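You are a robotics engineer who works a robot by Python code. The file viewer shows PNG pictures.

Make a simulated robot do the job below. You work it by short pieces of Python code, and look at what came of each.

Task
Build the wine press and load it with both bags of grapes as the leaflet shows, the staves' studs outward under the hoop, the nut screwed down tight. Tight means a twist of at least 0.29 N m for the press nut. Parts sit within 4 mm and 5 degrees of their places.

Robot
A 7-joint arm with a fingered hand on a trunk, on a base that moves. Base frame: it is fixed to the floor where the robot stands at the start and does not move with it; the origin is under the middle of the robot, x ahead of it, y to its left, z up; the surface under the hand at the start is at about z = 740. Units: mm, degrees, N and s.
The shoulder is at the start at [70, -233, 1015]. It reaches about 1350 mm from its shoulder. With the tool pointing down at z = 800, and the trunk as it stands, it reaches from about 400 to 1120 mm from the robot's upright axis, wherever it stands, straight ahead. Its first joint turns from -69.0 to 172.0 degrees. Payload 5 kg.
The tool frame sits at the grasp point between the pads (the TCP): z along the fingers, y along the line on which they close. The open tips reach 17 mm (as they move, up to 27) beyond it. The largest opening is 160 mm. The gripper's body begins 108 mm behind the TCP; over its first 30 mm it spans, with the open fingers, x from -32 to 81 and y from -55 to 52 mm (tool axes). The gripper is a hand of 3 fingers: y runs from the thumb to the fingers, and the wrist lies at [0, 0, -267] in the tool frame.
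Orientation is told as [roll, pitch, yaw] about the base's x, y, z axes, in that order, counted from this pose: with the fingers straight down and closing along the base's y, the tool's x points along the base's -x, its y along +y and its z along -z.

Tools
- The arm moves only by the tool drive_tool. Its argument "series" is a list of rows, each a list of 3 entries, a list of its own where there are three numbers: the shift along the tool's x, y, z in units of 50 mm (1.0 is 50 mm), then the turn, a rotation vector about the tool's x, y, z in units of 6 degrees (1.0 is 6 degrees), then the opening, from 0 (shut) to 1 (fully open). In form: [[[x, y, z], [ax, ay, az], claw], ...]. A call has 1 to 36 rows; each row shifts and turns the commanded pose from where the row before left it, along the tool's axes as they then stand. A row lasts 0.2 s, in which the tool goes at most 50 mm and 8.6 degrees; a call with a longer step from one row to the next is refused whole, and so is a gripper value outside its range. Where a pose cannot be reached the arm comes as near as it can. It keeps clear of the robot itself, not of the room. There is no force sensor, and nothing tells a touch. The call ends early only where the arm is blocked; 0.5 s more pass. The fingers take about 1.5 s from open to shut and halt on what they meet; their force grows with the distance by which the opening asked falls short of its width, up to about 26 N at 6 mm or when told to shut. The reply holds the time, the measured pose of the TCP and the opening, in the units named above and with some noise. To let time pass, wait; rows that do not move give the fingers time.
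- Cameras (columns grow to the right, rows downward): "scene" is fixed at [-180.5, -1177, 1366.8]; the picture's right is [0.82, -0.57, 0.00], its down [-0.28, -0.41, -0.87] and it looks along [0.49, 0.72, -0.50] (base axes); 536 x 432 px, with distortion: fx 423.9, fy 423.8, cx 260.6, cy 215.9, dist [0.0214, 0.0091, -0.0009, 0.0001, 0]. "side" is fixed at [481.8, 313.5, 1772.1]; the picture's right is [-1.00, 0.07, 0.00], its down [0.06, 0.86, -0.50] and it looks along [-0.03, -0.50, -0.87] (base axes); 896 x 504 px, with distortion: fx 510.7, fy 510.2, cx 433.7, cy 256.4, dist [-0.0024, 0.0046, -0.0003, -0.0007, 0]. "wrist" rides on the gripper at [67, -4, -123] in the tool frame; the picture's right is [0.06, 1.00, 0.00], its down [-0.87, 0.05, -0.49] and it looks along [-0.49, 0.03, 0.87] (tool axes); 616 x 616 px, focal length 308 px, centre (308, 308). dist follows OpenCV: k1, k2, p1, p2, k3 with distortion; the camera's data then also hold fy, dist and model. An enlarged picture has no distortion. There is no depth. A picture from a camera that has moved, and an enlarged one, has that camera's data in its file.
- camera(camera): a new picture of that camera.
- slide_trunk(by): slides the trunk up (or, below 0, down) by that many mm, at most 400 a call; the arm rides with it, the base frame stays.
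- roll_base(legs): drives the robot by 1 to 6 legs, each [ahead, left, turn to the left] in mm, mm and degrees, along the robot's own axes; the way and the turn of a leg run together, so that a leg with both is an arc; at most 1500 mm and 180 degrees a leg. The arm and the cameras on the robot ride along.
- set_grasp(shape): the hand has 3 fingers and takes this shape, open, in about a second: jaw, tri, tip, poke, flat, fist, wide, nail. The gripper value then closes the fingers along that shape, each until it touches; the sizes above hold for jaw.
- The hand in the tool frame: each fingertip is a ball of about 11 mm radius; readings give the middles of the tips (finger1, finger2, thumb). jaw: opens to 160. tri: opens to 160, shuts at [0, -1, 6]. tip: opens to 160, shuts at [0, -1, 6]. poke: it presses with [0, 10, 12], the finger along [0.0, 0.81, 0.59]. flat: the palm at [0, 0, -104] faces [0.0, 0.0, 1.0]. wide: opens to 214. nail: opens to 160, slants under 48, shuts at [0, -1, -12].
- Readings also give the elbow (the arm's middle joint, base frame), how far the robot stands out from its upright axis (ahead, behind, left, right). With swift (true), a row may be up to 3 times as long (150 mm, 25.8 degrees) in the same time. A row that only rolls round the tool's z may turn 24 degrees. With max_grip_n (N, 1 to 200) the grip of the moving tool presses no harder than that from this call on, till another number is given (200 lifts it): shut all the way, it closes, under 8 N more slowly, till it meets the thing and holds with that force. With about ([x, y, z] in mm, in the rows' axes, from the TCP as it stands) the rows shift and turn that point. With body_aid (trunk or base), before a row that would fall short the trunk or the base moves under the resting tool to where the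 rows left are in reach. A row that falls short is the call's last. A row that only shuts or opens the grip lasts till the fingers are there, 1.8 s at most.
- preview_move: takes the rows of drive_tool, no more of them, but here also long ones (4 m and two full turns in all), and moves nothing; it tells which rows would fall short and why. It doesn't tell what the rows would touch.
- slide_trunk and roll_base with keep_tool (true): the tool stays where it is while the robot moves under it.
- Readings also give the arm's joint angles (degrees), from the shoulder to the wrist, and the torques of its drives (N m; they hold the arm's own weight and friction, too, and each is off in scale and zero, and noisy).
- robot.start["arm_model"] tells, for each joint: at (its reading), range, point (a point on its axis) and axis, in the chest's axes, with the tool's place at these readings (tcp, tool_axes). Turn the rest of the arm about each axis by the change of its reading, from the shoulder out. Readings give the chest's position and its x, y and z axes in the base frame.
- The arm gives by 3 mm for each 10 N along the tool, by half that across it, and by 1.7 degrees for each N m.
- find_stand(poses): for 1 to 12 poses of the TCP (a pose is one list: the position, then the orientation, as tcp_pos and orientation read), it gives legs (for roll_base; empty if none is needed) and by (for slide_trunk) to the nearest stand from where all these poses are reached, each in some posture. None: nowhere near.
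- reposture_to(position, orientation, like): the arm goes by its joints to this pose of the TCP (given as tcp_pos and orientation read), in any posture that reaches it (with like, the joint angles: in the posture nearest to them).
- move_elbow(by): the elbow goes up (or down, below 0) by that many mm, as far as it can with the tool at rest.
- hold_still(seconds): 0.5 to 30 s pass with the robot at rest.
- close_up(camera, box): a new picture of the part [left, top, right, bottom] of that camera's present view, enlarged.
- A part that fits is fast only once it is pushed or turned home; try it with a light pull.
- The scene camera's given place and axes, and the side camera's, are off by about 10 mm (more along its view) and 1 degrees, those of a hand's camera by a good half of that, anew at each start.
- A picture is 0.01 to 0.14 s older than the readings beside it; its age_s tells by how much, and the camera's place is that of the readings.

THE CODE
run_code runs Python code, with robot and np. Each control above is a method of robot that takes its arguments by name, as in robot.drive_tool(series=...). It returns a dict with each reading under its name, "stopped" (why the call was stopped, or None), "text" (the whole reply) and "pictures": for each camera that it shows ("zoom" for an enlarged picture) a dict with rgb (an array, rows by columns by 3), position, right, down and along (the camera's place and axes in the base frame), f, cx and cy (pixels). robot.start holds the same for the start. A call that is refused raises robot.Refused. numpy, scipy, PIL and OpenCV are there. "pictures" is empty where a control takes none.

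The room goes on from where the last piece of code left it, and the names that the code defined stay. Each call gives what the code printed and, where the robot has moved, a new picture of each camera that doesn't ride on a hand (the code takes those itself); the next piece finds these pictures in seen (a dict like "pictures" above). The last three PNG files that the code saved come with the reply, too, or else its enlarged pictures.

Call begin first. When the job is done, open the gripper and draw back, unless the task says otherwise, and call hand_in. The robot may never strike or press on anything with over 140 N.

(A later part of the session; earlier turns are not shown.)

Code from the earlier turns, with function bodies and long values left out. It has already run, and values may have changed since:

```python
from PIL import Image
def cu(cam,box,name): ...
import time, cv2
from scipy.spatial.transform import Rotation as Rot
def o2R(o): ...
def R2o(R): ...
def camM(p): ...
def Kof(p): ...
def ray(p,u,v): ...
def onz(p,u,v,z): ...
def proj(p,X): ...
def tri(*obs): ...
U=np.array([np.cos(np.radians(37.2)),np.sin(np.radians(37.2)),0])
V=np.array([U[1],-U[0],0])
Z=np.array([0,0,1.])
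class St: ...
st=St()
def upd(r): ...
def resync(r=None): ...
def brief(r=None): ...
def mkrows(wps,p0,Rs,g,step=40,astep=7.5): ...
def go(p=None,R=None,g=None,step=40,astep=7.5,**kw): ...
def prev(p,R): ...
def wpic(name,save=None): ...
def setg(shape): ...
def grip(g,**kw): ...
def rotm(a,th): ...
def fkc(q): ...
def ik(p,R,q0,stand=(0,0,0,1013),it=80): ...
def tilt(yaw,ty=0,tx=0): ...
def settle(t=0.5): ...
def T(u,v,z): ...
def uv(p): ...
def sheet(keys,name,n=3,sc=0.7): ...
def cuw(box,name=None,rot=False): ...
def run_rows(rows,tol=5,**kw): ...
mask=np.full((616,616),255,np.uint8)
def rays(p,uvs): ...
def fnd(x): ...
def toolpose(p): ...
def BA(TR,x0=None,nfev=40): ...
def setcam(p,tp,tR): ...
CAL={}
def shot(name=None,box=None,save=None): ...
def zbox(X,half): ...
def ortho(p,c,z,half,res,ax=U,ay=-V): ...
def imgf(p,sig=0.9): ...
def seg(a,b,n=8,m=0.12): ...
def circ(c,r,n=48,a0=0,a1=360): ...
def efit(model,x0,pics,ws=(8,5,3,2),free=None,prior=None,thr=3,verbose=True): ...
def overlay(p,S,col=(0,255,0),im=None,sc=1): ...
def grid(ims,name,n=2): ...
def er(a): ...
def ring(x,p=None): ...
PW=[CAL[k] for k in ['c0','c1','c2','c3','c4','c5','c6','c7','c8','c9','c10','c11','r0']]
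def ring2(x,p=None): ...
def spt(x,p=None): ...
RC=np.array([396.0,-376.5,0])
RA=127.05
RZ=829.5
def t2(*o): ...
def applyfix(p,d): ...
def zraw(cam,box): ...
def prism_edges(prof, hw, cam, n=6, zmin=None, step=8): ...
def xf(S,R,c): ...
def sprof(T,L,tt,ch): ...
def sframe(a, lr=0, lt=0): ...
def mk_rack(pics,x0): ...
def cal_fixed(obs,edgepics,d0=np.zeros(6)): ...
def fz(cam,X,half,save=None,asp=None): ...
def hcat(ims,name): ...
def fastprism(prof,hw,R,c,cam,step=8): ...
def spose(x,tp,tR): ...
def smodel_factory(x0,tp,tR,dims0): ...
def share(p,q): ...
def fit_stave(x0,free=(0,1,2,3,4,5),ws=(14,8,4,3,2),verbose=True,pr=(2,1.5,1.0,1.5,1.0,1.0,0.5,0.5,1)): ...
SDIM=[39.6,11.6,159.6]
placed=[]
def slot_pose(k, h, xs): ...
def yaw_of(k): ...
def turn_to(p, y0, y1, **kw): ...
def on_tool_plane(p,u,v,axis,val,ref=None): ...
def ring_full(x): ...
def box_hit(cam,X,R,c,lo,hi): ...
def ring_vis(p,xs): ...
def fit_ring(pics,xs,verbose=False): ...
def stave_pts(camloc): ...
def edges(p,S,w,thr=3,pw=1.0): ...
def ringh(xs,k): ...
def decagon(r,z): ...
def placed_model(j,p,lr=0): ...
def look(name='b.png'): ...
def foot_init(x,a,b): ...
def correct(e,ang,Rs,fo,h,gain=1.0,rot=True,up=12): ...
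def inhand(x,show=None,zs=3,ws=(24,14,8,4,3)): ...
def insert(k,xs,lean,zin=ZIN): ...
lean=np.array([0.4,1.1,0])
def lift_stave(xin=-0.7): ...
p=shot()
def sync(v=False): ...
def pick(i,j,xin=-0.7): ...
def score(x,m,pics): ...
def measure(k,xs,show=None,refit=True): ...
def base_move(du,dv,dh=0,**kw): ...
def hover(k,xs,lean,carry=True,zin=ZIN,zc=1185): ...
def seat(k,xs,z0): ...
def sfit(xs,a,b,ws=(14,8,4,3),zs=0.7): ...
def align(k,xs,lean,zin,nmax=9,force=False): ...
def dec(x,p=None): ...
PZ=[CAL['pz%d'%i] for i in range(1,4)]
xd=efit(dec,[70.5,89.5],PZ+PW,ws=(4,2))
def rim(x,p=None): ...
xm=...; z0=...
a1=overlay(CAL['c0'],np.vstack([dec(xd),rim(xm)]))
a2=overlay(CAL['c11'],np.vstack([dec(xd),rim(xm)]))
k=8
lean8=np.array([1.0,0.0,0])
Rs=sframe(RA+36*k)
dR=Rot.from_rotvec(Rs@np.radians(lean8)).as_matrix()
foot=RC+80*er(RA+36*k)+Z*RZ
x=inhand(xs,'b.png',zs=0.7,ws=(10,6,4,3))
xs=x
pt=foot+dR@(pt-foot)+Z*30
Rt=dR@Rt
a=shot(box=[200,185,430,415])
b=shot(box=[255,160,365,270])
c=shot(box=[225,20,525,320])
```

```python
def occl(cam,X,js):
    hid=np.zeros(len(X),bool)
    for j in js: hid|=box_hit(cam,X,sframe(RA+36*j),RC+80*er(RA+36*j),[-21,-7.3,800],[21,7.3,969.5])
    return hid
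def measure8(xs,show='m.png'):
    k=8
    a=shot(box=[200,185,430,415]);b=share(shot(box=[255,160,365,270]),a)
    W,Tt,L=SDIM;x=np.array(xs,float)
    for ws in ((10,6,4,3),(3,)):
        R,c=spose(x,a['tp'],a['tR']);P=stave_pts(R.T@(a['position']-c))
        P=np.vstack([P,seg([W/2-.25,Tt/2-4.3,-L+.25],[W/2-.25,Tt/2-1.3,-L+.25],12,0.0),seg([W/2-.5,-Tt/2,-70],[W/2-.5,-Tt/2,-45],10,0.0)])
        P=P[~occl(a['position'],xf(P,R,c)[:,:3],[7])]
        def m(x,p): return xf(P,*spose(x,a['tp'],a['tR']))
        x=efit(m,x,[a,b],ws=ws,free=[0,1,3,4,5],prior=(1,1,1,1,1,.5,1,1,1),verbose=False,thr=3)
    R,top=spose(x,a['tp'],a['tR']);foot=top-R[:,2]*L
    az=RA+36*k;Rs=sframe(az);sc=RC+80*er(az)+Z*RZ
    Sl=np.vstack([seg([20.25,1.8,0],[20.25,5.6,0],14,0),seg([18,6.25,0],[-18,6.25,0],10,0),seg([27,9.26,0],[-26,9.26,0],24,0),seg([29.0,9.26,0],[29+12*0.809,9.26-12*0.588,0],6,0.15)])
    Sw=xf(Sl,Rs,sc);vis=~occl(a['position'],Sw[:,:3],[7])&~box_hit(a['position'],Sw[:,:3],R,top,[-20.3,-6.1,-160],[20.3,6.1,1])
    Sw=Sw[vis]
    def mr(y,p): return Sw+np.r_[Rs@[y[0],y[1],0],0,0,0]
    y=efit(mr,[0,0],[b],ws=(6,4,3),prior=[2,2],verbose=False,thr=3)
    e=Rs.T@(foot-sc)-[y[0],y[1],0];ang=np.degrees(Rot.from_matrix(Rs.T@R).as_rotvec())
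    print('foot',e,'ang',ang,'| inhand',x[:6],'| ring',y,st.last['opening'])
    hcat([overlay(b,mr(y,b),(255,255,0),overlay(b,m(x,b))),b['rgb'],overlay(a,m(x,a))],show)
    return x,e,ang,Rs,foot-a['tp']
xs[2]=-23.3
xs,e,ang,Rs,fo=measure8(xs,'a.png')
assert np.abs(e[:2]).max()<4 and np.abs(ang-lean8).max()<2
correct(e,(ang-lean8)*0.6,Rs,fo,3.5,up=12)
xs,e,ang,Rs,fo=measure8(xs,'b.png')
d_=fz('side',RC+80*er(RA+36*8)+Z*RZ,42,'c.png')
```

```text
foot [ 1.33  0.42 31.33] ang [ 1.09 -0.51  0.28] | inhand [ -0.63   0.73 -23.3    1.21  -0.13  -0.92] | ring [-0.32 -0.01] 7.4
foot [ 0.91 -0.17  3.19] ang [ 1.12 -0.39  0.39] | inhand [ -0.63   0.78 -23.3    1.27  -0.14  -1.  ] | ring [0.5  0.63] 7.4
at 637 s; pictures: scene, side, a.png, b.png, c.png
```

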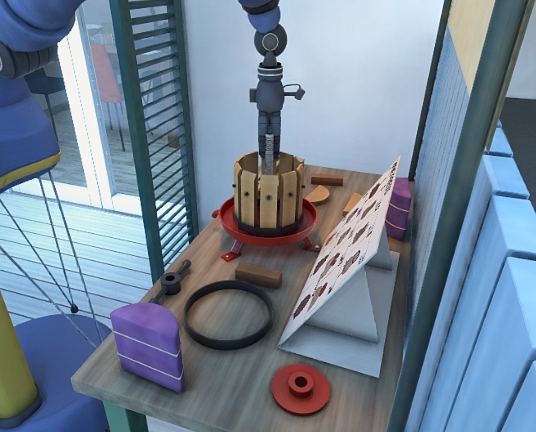

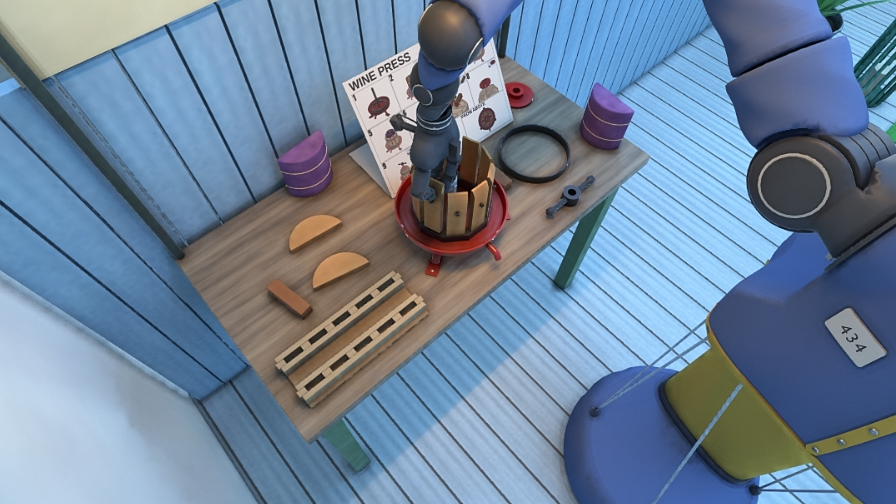

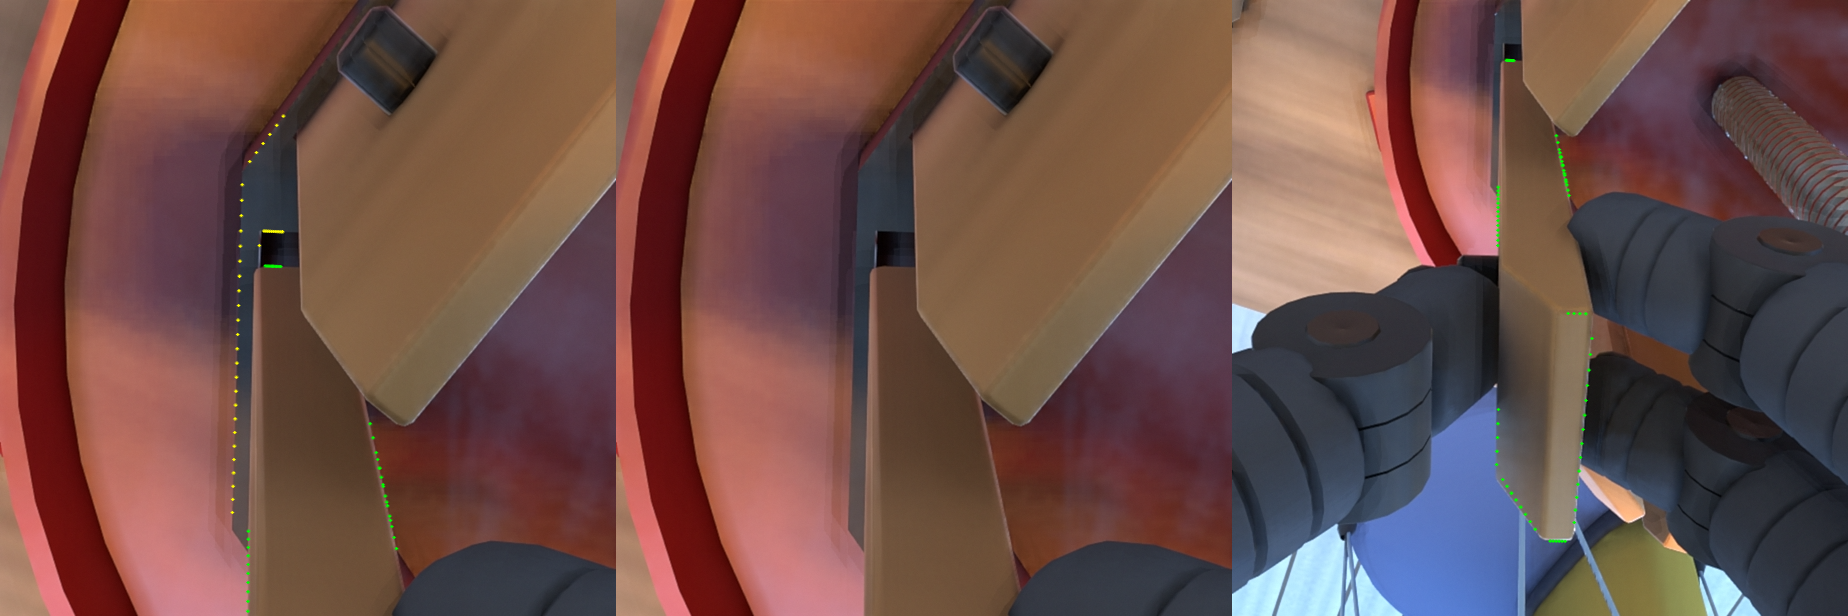

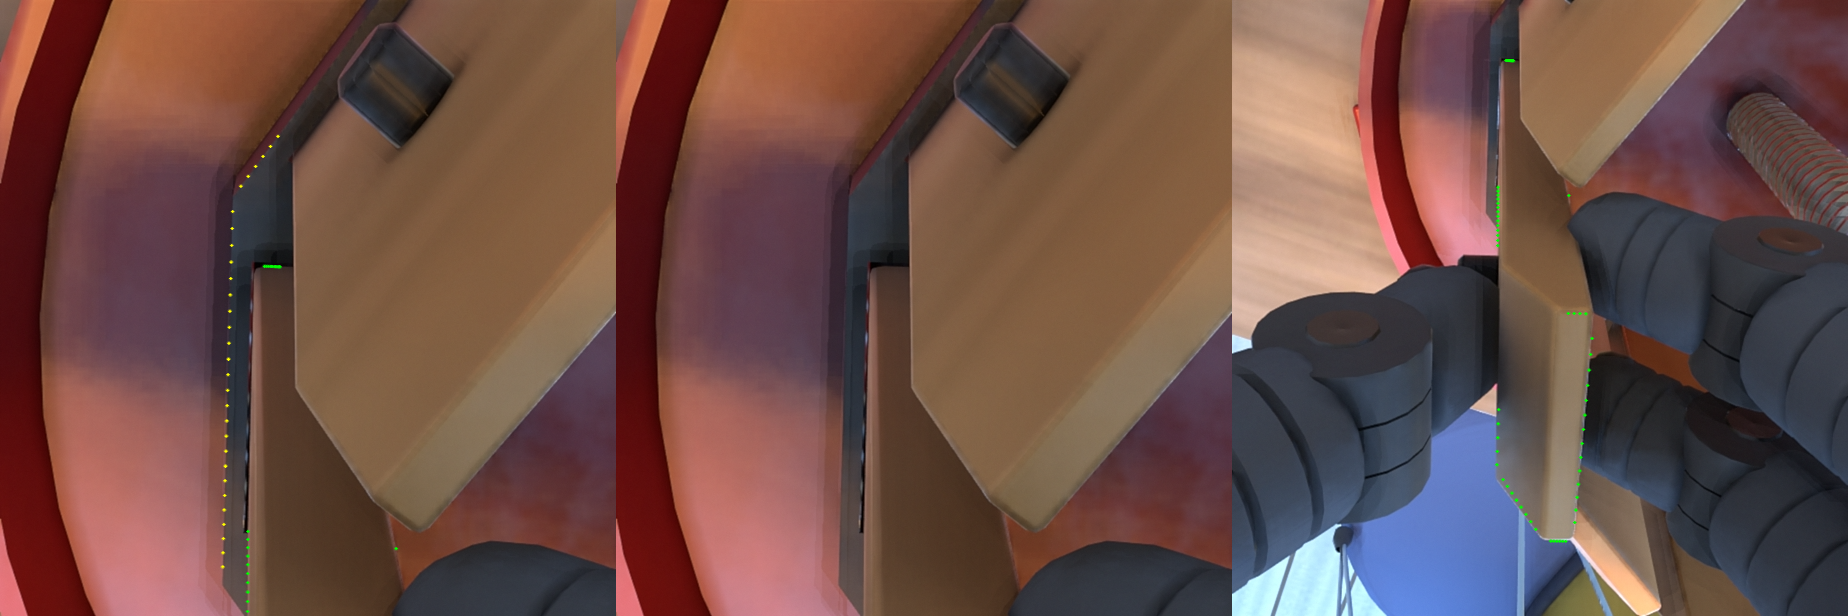

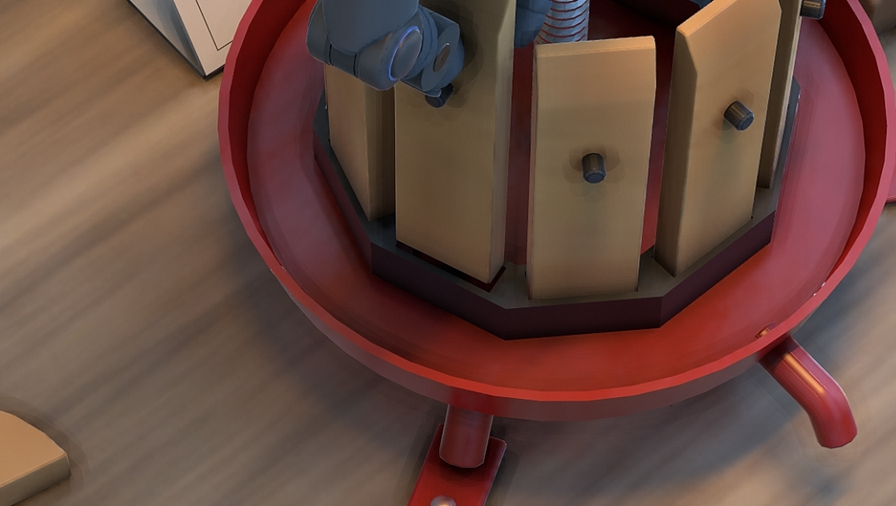

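```python
for i in range(8):
    correct(e,np.array([0,0,ang[2]*0.5 if abs(ang[2])>0.45 else 0]),Rs,fo,2.8,gain=0.6,up=8)
    xs,e,ang,Rs,fo=measure8(xs,'a.png')
    assert np.abs(e[:2]).max()<4
    if np.abs(e[:2]).max()<0.3 and abs(ang[2])<0.55: break
else: raise RuntimeError('not aligned')
z0=st.p[2]-e[2];off0=st.mp[2]-st.p[2];tq0=np.array(st.last['joint torques'])
go([st.p[0],st.p[1],z0-4],step=2);settle();p=shot();print(st.mp[2]-st.p[2],off0,p['tp'][2]-st.p[2],np.array(st.last['joint torques'])-tq0)
_=measure8(xs,'b.png');d_=fz('side',RC+80*er(RA+36*8)+Z*RZ,42,'c.png')
```

```text
foot [-0.03  0.76  3.11] ang [ 1.19 -0.42  0.96] | inhand [ -0.68   0.77 -23.3    1.36  -0.09  -1.62] | ring [0.01 0.38] 7.4
foot [-5.11 -2.35  2.03] ang [ 1.    1.69 -0.39] | inhand [  0.02   0.77 -23.3    1.2   -2.09  -0.74] | ring [0.39 0.28] 7.4
Traceback (most recent call last):
  File "code66", line 5, in <module>
    assert np.abs(e[:2]).max()<4
           ^^^^^^^^^^^^^^^^^^^^^
AssertionError
at 640 s; pictures: scene, side, a.png
```

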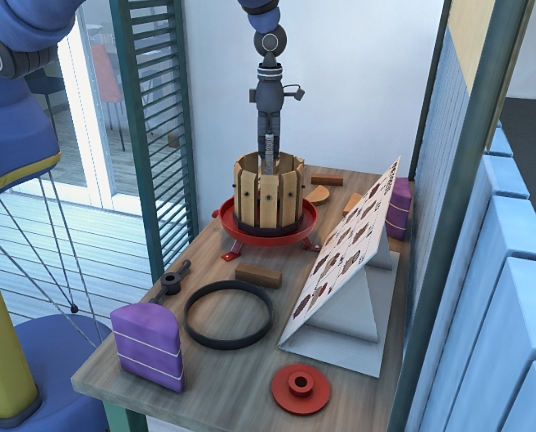

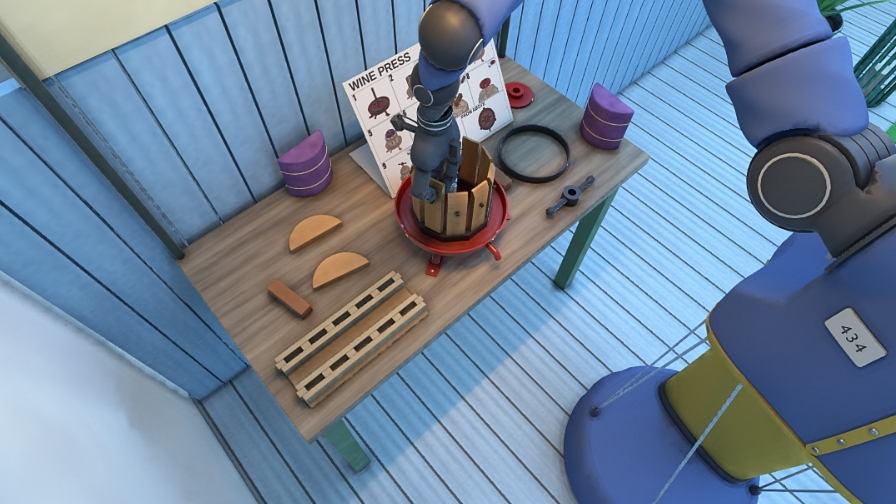

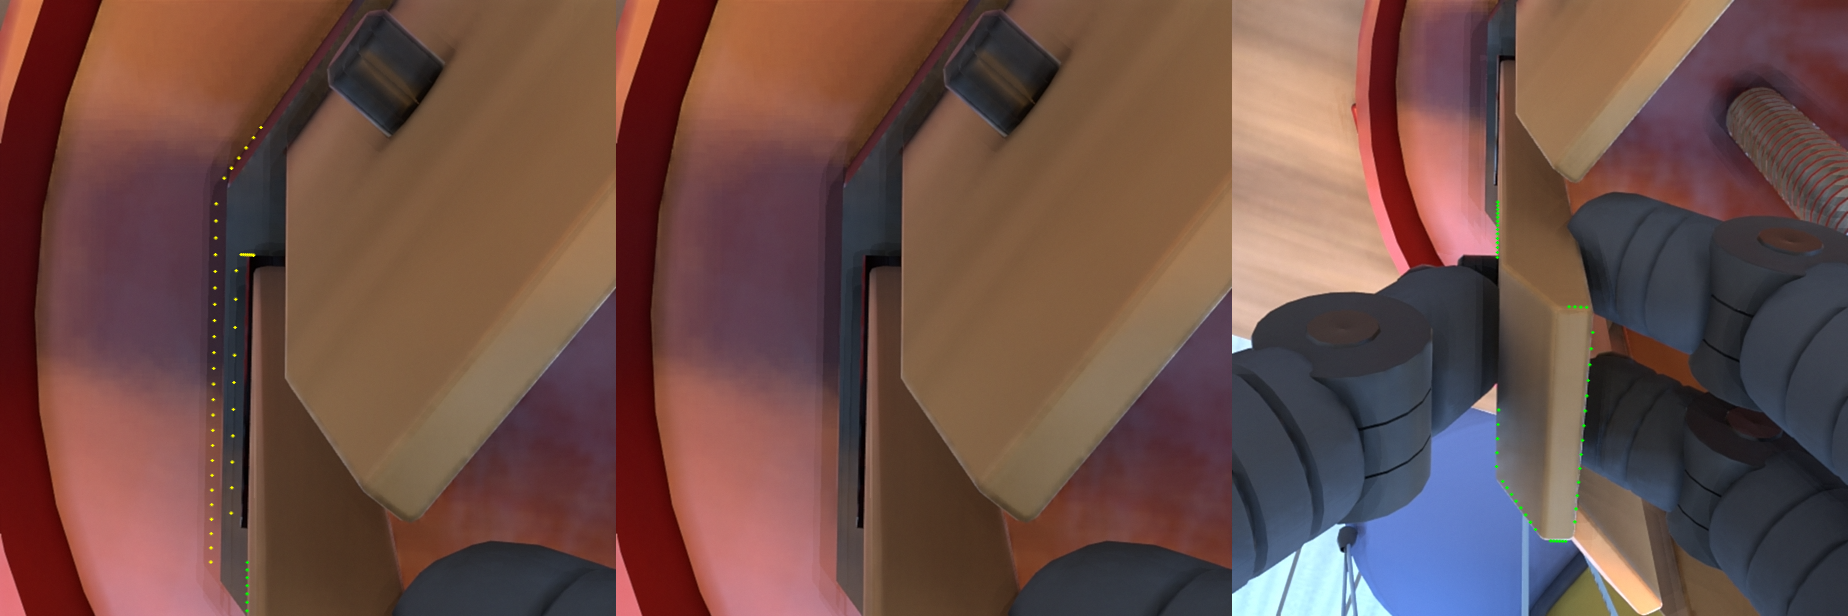

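```python
xs=np.r_[-0.63,0.75,-23.3,1.23,-0.13,-0.85,SDIM]
def gaps(show='a.png'):
    b=shot(box=[255,160,365,270]);I=imgf(b).mean(2)
    col=I[235:285,262:280].mean(1);g=np.gradient(col);jf=g.argmax();js=g[:jf].argmin()
    row=I[280:320,230:265].mean(0);g2=np.gradient(row);kf=g2.argmax();ks=g2[max(0,kf-14):kf].argmin()+max(0,kf-14)
    R,top=spose(xs,b['tp'],b['tR']);h=(top-R[:,2]*SDIM[2])[2]-RZ
    t=0.8+0.19*h-(jf-js)/7.3;n=0.5-(kf-ks)/7.3
    print('rows',js+235,jf+235,'cols',ks+230,kf+230,'-> t,n,h',round(t,2),round(n,2),round(h,2))
    Image.fromarray(cv2.resize(b['rgb'][200:560,170:380],None,fx=2,fy=2,interpolation=cv2.INTER_CUBIC)).save(show)
    return np.array([t,n,h])
Rs=sframe(RA+36*8);e=gaps()
for i in range(5):
    if np.abs(e[:2]).max()<0.3: break
    correct(e,np.zeros(3),Rs,fo,2.5,gain=0.55,up=8);e=gaps()
    assert np.abs(e[:2]).max()<2.5
```

```text
rows 255 266 cols 248 252 -> t,n,h -0.33 -0.05 1.96
rows 256 266 cols 250 253 -> t,n,h 0.02 0.09 3.1
at 642 s; pictures: scene, side, a.png
```

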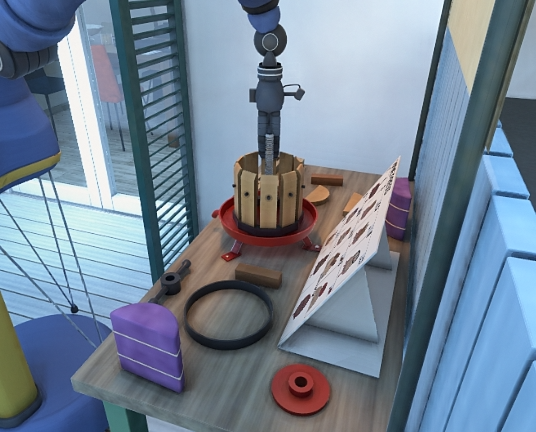

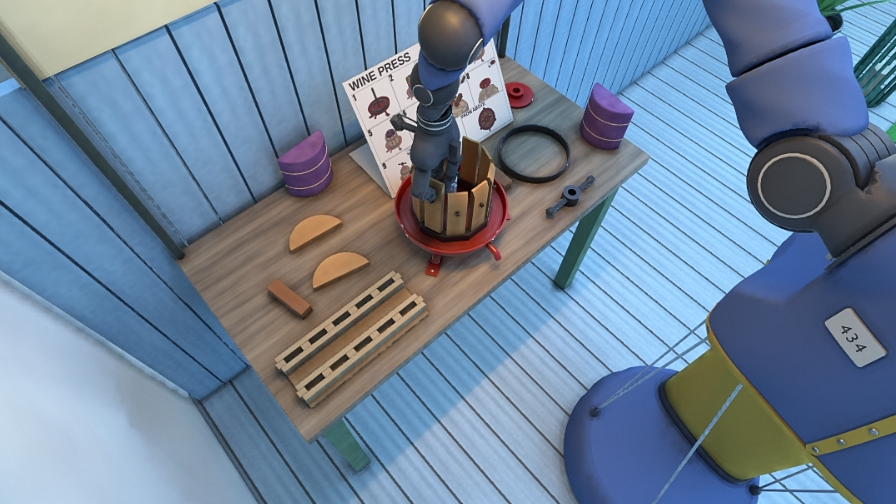

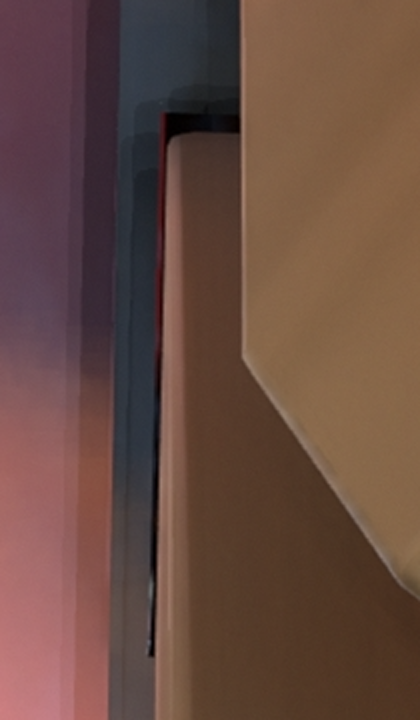

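```python
z0=st.p[2]-2.8;tq0=np.array(st.last['joint torques']);p=shot();off0=p['tp'][2]-st.p[2]
go([st.p[0],st.p[1],z0-4],step=2);settle();p=shot();print(off0,p['tp'][2]-st.p[2],np.array(st.last['joint torques'])-tq0)
a=shot(box=[200,185,430,415]);b=shot(box=[255,160,365,270]);d_=fz('side',RC+80*er(RA+36*8)+Z*RZ,42)
hcat([b['rgb'],a['rgb'],d_['rgb'][:,200:700]],'a.png')
```

```text
0.9638342496896257 1.368199271839103 [ 0.33  1.3  -0.01  0.01 -0.03 -0.05 -0.04]
at 643 s; pictures: scene, side, a.png
```

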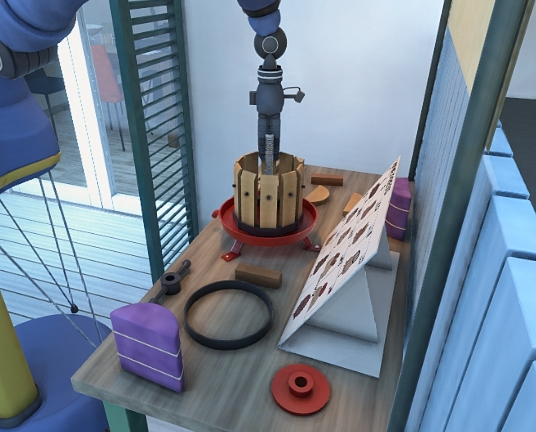

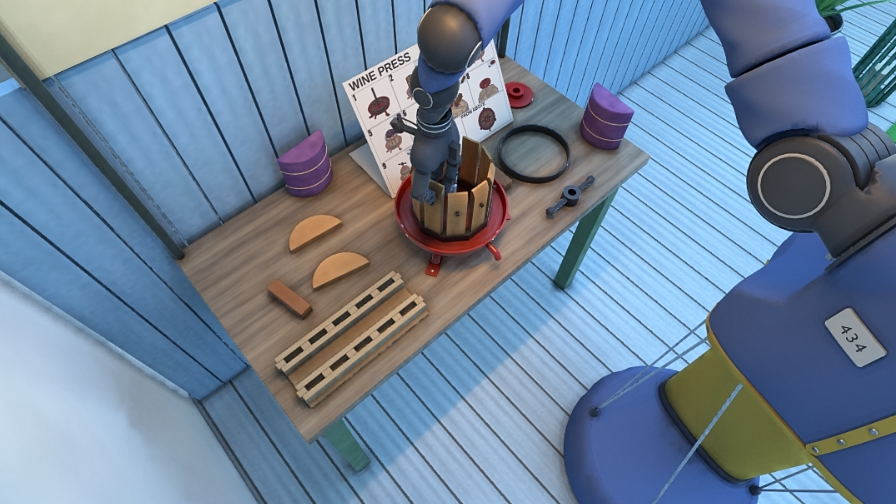

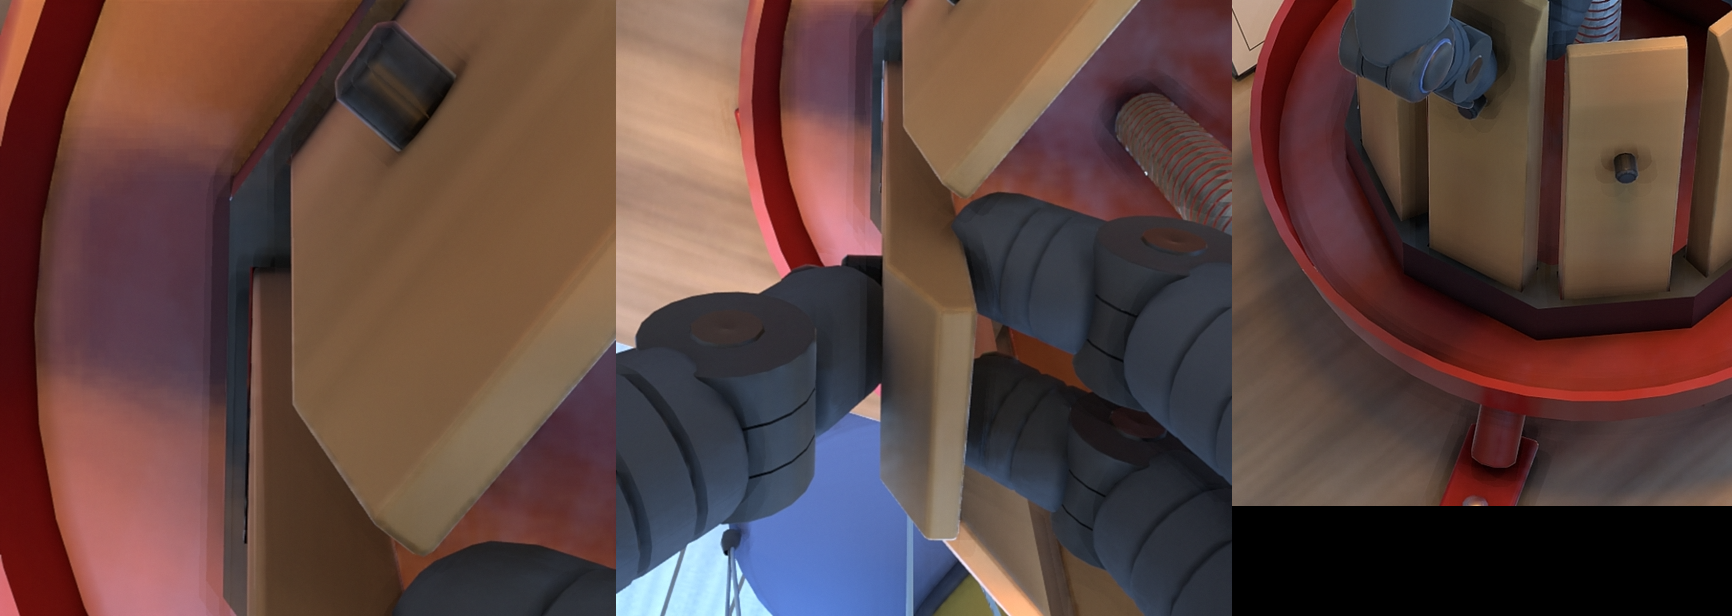

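```python
for dz in (10,18,22.7):
    go([st.p[0],st.p[1],z0-dz],step=3);settle();p=shot();lag=p['tp'][2]-st.p[2]-off0;print(dz,lag,np.array(st.last['joint torques'])-tq0)
    assert lag<(2 if dz<20 else 4.5)
go(st.p+[0,0,2.0],step=3);grip(0.14)
go(st.p+[0,0,50],step=12);go([st.p[0],st.p[1],1100]);placed.append(8)
st.g=1.0
turn_to(T(150,539,1150),st.yaw,37);st.yaw=37;sync()
top=shot('basket',[190,10,450,270])
def basket_model(p): return np.vstack([placed_model(j,p) for j in range(10)])
def tops(j):
    R=sframe(RA+36*j);c=RC+80*er(RA+36*j)+Z*968.8
    return xf(np.vstack([seg([-19.8,-5.8,0],[19.8,-5.8,0],10,0.05),seg([-19.8,-5.8,0],[-19.8,-1.3,0],3,.2),seg([19.8,-5.8,0],[19.8,-1.3,0],3,.2)]),R,c)
hcat([top['rgb'],overlay(top,np.vstack([tops(j) for j in range(10)]))],'a.png')
c,d_=look()
```

```text
10 0.15433531264022804 [ 0.72  1.29 -0.09  0.68  0.04  0.05  0.05]
18 -0.3060271965978245 [ 0.98  0.55  0.25  0.47 -0.1  -0.03  0.05]
22.7 1.2417425356621834 [-0.88  0.3  -1.37  1.74 -0.16  0.16  0.03]
at 656 s; pictures: scene, side, a.png, b.png
```

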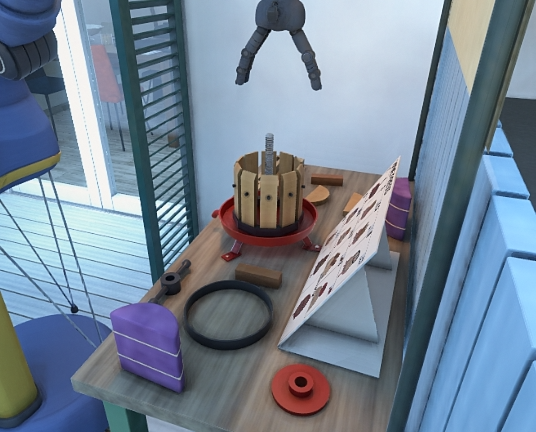

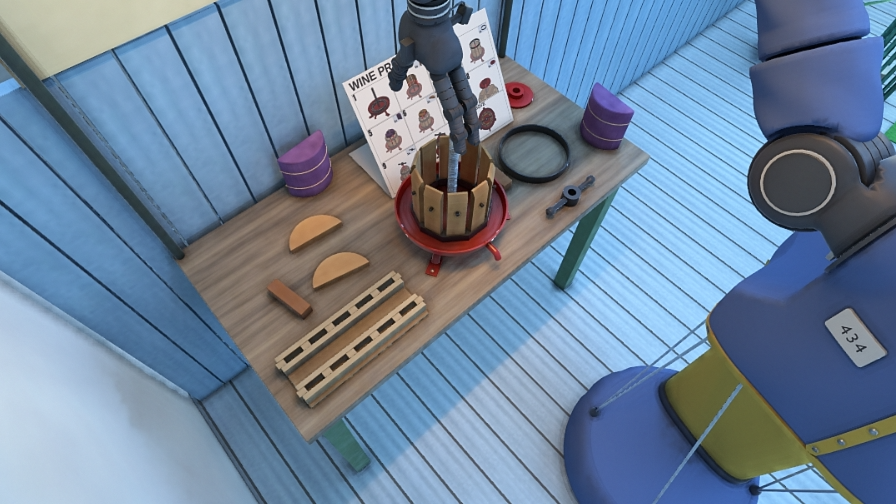

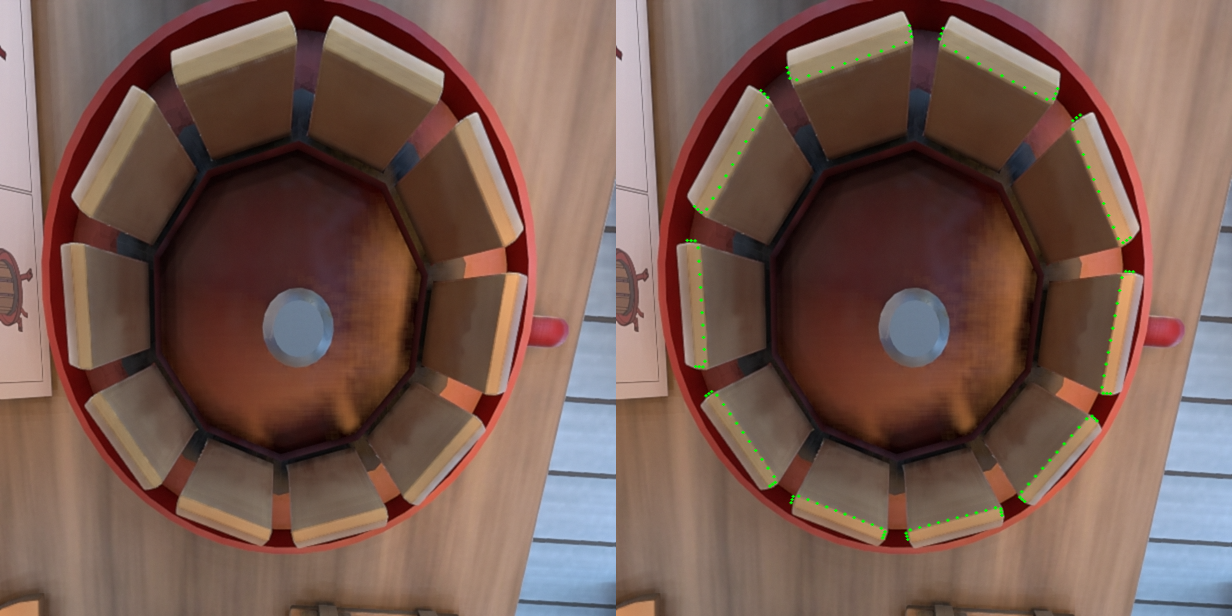

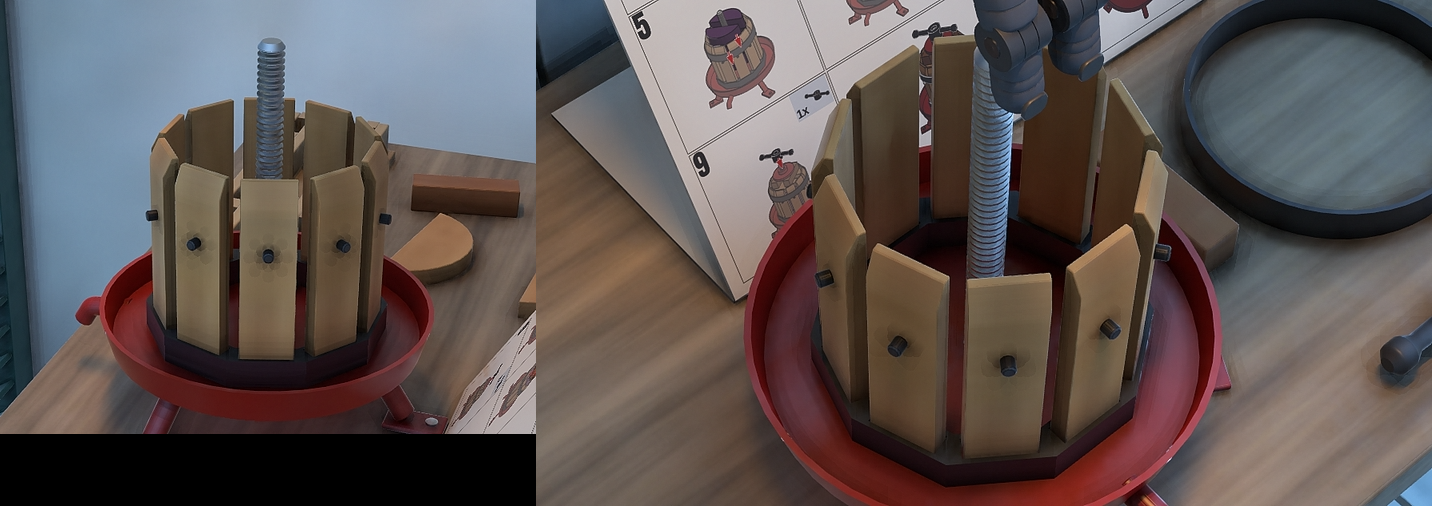

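```python
def reach(P,R,stand=None,q0=None):
    L=st.last;stand=stand or (L['chest position'][0],L['chest position'][1],L['robot x, y, heading'][2],L['chest position'][2])
    q,mar,e_,el=ik(P,R,np.array(L['joint angles']) if q0 is None else q0,stand);return np.round(q),round(mar.min()),int(mar.argmin())+1,round(e_,3),np.round(el)
for n,P,y in [('hoop',T(-245,560,755),37),('hoopH',T(-200,560,1000),37),('bagB',T(-430,480,850),37),('bagBH',T(-430,480,1100),37),('plate',T(-365,740,760),37),('plateH',T(-365,700,1000),37),('nut',T(-187,395,760),37),('bagA',T(290,850,850),37),('blk',T(490,630,760),37)]:
    print(n,reach(P,tilt(y)))
```

```text
hoop (array([  7., 125., -96., 122.,  -2.,   4., -16.]), 22, 2, np.float64(0.0), array([ 103., -536., 1537.]))
hoopH (array([ 49., 145., -76., 127., -60.,  19., -21.]), 2, 2, np.float64(0.0), array([-211., -536., 1544.]))
bagB (array([ -21.,  122., -118.,  123.,   44.,    8.,  -26.]), 21, 4, np.float64(0.0), array([ 217., -495., 1509.]))
bagBH (array([ 34., 169., -97., 124., -41.,  34., -46.]), -22, 2, np.float64(0.0), array([-286., -342., 1692.]))
plate (array([  25.,  121., -108.,   94.,  -10.,   24.,  -26.]), 26, 2, np.float64(0.0), array([  38., -586., 1479.]))
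plateH (array([ 37., 144., -92., 103., -44.,  31., -40.]), 3, 2, np.float64(0.0), array([-147., -521., 1588.]))
nut (array([  3., 125., -93., 141.,  -1., -16., -13.]), 3, 4, np.float64(0.0), array([ 123., -528., 1536.]))
bagA (array([-47., 121.,  -4.,  68., -43.,  38.,  -4.]), 19, 1, np.float64(0.0), array([ 352., -424., 1415.]))
blk (array([-63., 133.,  13.,  79., -36.,  28.,  21.]), 3, 1, np.float64(0.0), array([ 438., -294., 1395.]))
at 656 s; pictures: none, as the robot has not moved
```

```python
W={'press':(T(88,539,930),37),'pressH':(T(88,539,1200),37),'hoop':(T(-245,560,755),37),'hoopH':(T(-245,560,1100),37),'bagB':(T(-430,480,850),37),'bagBH':(T(-350,480,1150),37),'plate':(T(-365,740,760),37),'nut':(T(-187,395,760),37),'nutH':(T(-187,395,1100),37)}
res=[];q0=np.array([30,130,-40,125,-60,20,0.])
for u in [-150,-250,-330]:
  for v in [-215,-290]:
    for h in [-10,5,20]:
      for zc in [1240,1340]:
        b=u*U+v*V;stand=(b[0],b[1],h,zc)
        m_=[]
        for k_,(p,y) in W.items():
            q,mar,e_,el=ik(p,o2R([0,0,y]),q0,stand,it=30)
            m_.append(round(mar[:6].min()) if e_<0.01 else -99)
        res.append((min(m_),u,v,h,zc,m_))
for x in sorted(res,reverse=True)[:10]:print(x)
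```

```text
(8, -250, -290, 5, 1340, [13, 11, 24, 22, 24, 15, 23, 18, 8])
(8, -330, -290, 20, 1340, [24, 16, 37, 19, 22, 8, 45, 20, 8])
(6, -150, -290, 5, 1340, [22, 15, 38, 20, 27, 11, 35, 18, 6])
(6, -250, -290, 5, 1240, [14, 6, 26, 17, 20, 10, 25, 14, 10])
(6, -330, -290, 5, 1340, [7, 6, 13, 23, 23, 18, 14, 10, 12])
(5, -150, -290, 5, 1240, [21, 10, 33, 14, 19, 5, 34, 12, 8])
(5, -150, -290, -10, 1340, [6, 5, 11, 23, 28, 19, 10, 10, 10])
(3, -250, -290, 20, 1340, [31, 17, 36, 15, 20, 3, 42, 18, 6])
(3, -330, -215, 5, 1340, [8, 6, 15, 20, 14, 8, 22, 9, 3])
(3, -330, -290, 20, 1240, [23, 10, 32, 13, 15, 3, 37, 14, 10])
at 656 s; pictures: none, as the robot has not moved
```

```python
go(T(60,539,1160));r=upd(robot.slide_trunk(by=90));resync()
base_move(-133,-70,-14);brief();st.yaw=R2o(st.R)[2]
plan=[(T(-130,560,1050),37),(T(-200,560,950),37),(T(-330,520,1020),37),(T(-230,450,980),-53),(T(-330,690,1000),-30),(T(-245,560,1000),127)]
for i,(P,y) in enumerate(plan):
    go(P,tilt(y));settle();shot('v%d'%i);print(st.last['joint angles'],st.last['elbow'])
st.yaw=127
grid([CAL['v%d'%i]['rgb'] for i in range(6)],'a.png',3)
```

```text
None [-374.7, 75.8, 11.3] [-252.63 -286.92    0.  ]
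t 661.4 pos [  88.3 -547.  1248.8] ori [ 0.   0.1 23.2] open 159.5 q [ 29.3 136.9 -32.6 123.7 -70.3  35.2   2.7] stopped None
[6.2, 117.0, -22.6, 115.8, -64.2, 17.2, -2.9] [-153.4, -633.9, 1580.0]
[11.8, 115.0, -40.5, 117.1, -55.0, 9.8, -7.1] [-174.3, -652.0, 1546.7]
[23.4, 131.2, -59.0, 124.9, -46.3, 15.5, -13.7] [-289.2, -599.6, 1655.9]
[24.4, 119.2, -48.4, 132.6, -57.6, 5.8, 90.3] [-241.4, -647.8, 1569.0]
[17.6, 119.8, -52.4, 100.5, -53.4, 21.9, 40.9] [-217.9, -642.0, 1577.2]
[-2.0, 133.4, -46.2, 119.9, -30.6, 18.3, -93.9] [-139.6, -547.8, 1698.7]
at 681 s; pictures: scene, side, a.png
```

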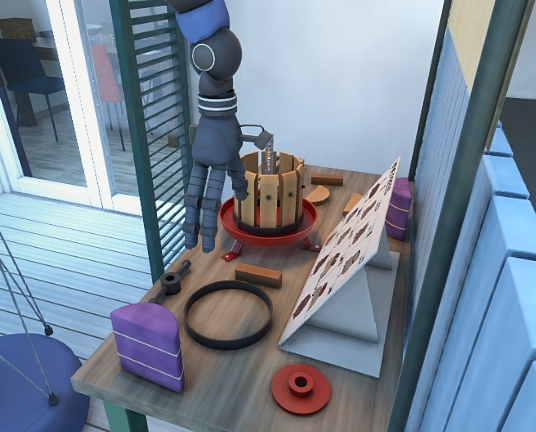

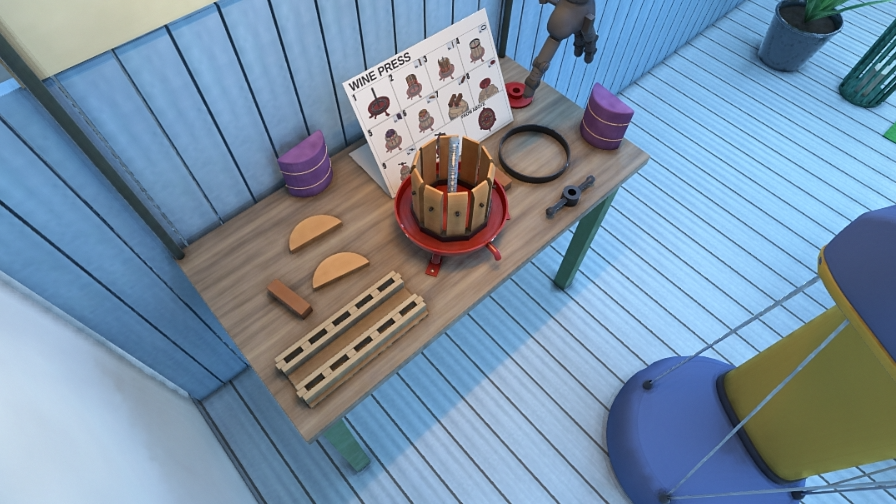

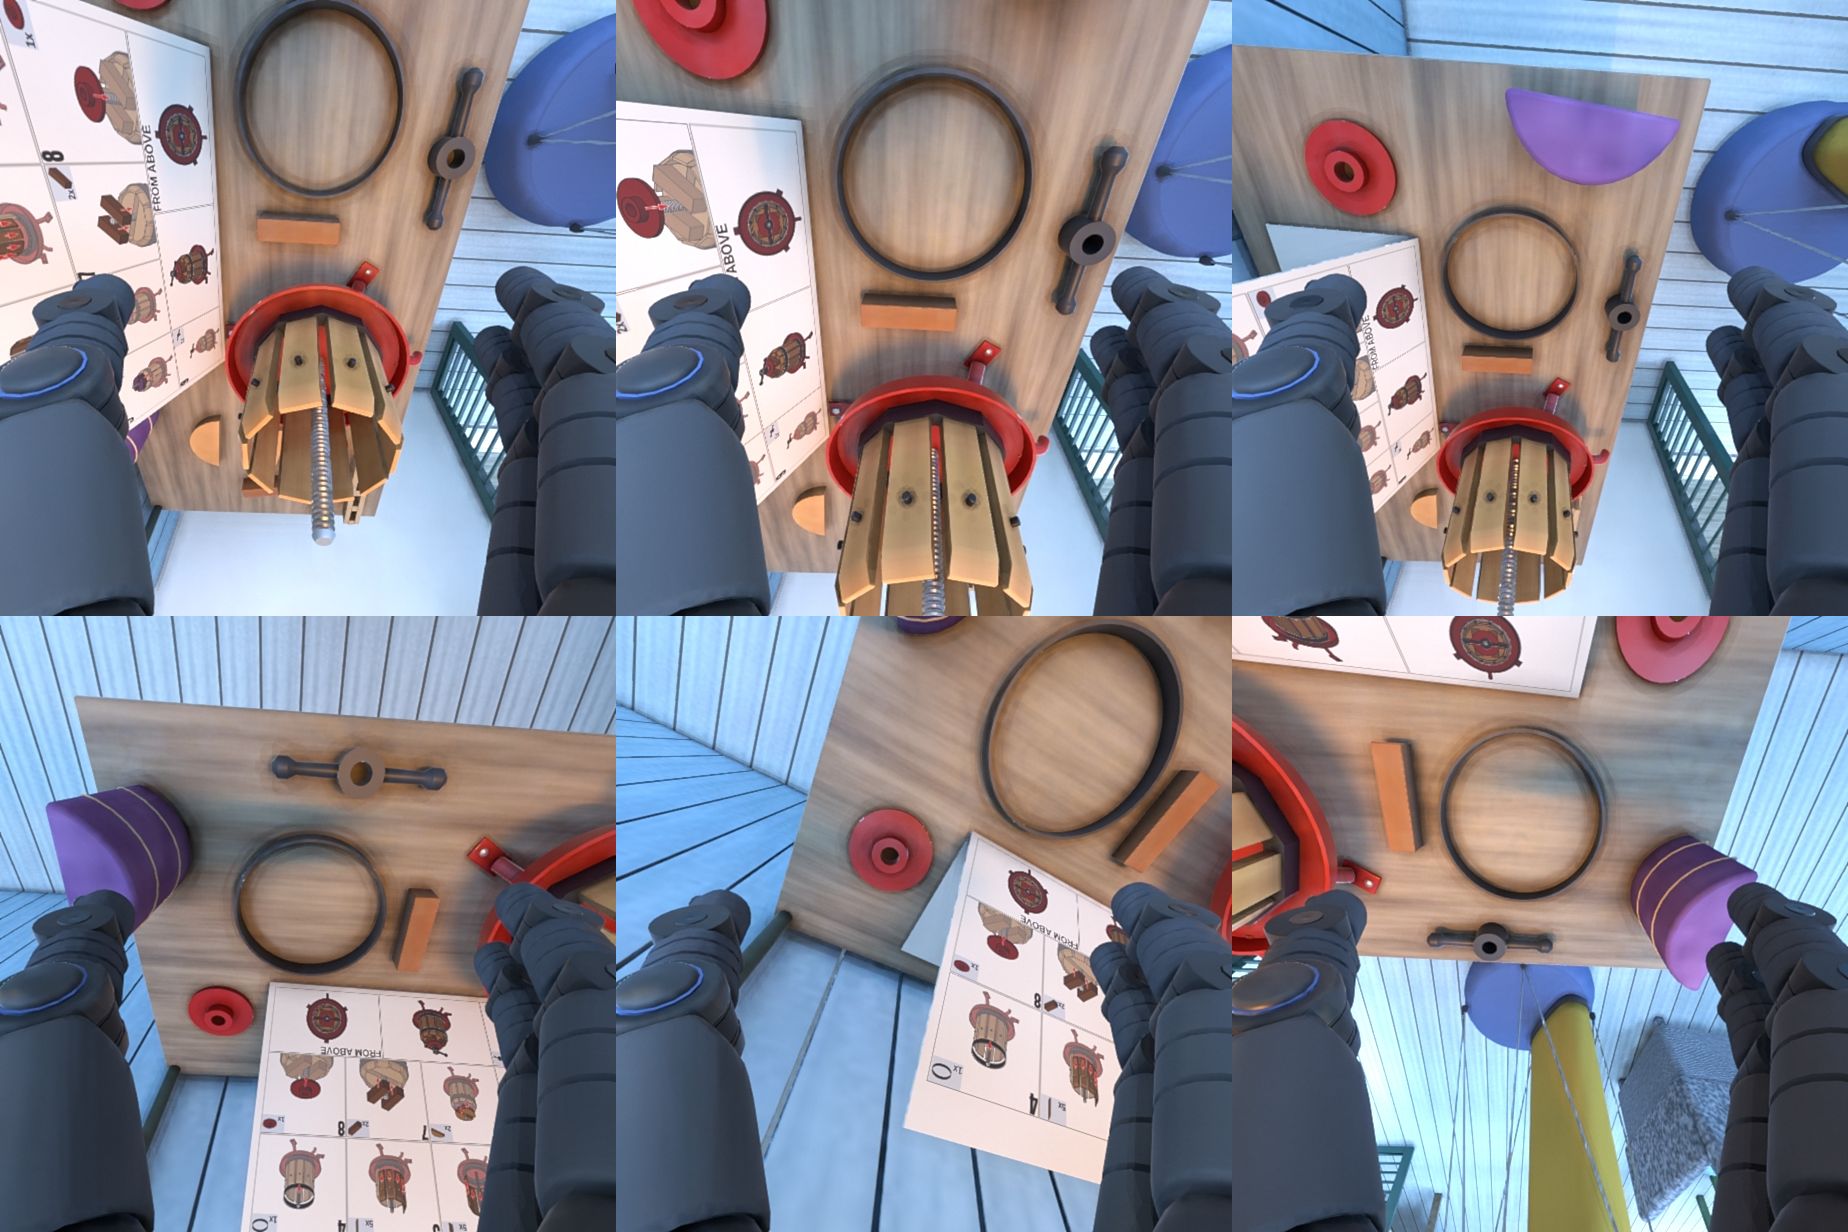

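```python
TZ=741.0
VP=[CAL['v%d'%i] for i in range(6)]
def fingermask(p,S):
    cc=(S[:,:3]-p['position'])@camM(p);u=308+308.4*cc[:,0]/cc[:,2];v=308+308.4*cc[:,1]/cc[:,2]
    ok=(u>2)&(u<613)&(v>2)&(v<613);ok[ok]&=mask[v[ok].astype(int),u[ok].astype(int)]>0
    return ok
def arcvis(c,r,p,outer,n=72):
    S=circ(c,r,n);e=S[:,:2]-np.array(c)[:2];d=((p['position'][:2]-S[:,:2])*e).sum(1)/r
    return d>8 if outer else d<-8
def frozen(build,x0,pics,fm=True):
    keep={}
    for p in pics:
        S,v=build(np.array(x0,float),p);keep[id(p)]=v&fingermask(p,S) if fm else v
    return lambda x,p: build(x,p)[0][keep[id(p)]]
def hoopB(x,p):
    cx,cy,ri,ro,zt,zb=x;n=72
    S=[circ([cx,cy,zt],ri,n),circ([cx,cy,zt],ro,n),circ([cx,cy,zb],ri,n),circ([cx,cy,zb],ro,n)]
    v=[np.ones(n,bool),np.ones(n,bool),arcvis([cx,cy,zb],ri,p,False),arcvis([cx,cy,zb],ro,p,True)]
    return np.vstack(S),np.concatenate(v)
c=tri((VP[1],934-616,170),(VP[3],309,903-616),(VP[5],1524-1232,814-616));print(c,uv(c[0]))
x0=[c[0][0],c[0][1],90,94,761,TZ];m=frozen(hoopB,x0,VP);xh=efit(m,x0,VP,ws=(6,4,2,1.5));print('hoop',uv(np.r_[xh[:2],0]))
def plateB(x,p):
    cx,cy,R_,z1,rh,z2,ri,zb=x;n=48
    S=[circ([cx,cy,z1],R_,n),circ([cx,cy,zb],R_,n),circ([cx,cy,z2],rh,n),circ([cx,cy,z2],ri,n),circ([cx,cy,z1],rh,n)]
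    v=[np.ones(n,bool),arcvis([cx,cy,zb],R_,p,True,n),np.ones(n,bool),np.ones(n,bool),arcvis([cx,cy,z1],rh,p,True,n)]
    return np.vstack(S),np.concatenate(v)
c=tri((VP[2],1344-1232,171),(VP[3],218,1021-616),(VP[4],889-616,856-616));print(c,uv(c[0]))
PP=[VP[2],VP[3],VP[4]]
x0=[c[0][0],c[0][1],48,c[0][2]-14,20,c[0][2],10.5,TZ];mp_=frozen(plateB,x0,PP);xp=efit(mp_,x0,PP,ws=(5,3,2,1.5));print('plate',uv(np.r_[xp[:2],0]))
print('nut hole',[uv(q) if i==0 else q for i,q in enumerate(tri((VP[1],1093-616,243),(VP[3],361,773-616),(VP[5],1490-1232,947-616),(VP[0],456,158)))])
print('nut ends',uv(tri((VP[1],1112-616,158),(VP[3],284,767-616),(VP[5],1545-1232,942-616))[0]),uv(tri((VP[1],1066-616,303),(VP[3],435,779-616),(VP[5],1436-1232,937-616))[0]))
print('block top corners')
for a,b in [((861-616,305),(420-0,971-616)),((955-616,309),(436,898-616))]: pass
for a,b in [((861-616,305),(399,969-616)),((955-616,309),(413,897-616)),((955-616,332),(437,898-616)),((862-616,328),(421,972-616))]: t2((VP[1],*a),(VP[3],*b))
print('bag');t2((VP[2],1680-1232,120),(VP[3],47,803-616));t2((VP[2],1506-1232,89),(VP[5],1757-1232,873-616));t2((VP[2],1680-1232,120),(VP[5],1691-1232,988-616))
hcat([overlay(VP[1],m(xh,VP[1])),overlay(VP[4],mp_(xp,VP[4]),im=overlay(VP[4],m(xh,VP[4]))),overlay(VP[2],mp_(xp,VP[2]))],'a.png')
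```

```text
(array([ 154.6 , -583.64,  720.94]), [9.3, 5.5, 4.0]) [-229.72  558.36  720.94]
fit [ 157.04 -580.1    90.84   93.25  762.78  738.52] n 1064 med 0.82
hoop [-225.64  557.01    0.  ]
(array([ 169.83, -804.25,  762.96]), [1.4, 1.1, 0.4]) [-350.98  743.29  762.96]
fit [ 169.8  -804.01   49.92  748.47   20.98  762.32   10.45  748.51] n 543 med 0.25
plate [-350.85  743.08    0.  ]
nut hole [array([-186.27,  397.28,  773.63]), [0.6, 0.8, 2.1, 1.3]]
nut ends [-260.38  397.46  757.08] [-111.88  399.04  759.99]
block top corners
[-100.93  627.51  767.66] [0.1, 0.1]
[-104.99  522.83  770.13] [1.8, 1.8]
[-78.99 520.42 775.61] [2.4, 2.4]
[-73.34 626.85 772.45] [0.4, 0.4]
bag
[-413.33  423.18  871.35] [0.9, 0.9]
[-425.53  550.6   874.52] [0.1, 0.1]
[-413.82  419.41  865.35] [0.7, 0.7]
at 681 s; pictures: a.png
```

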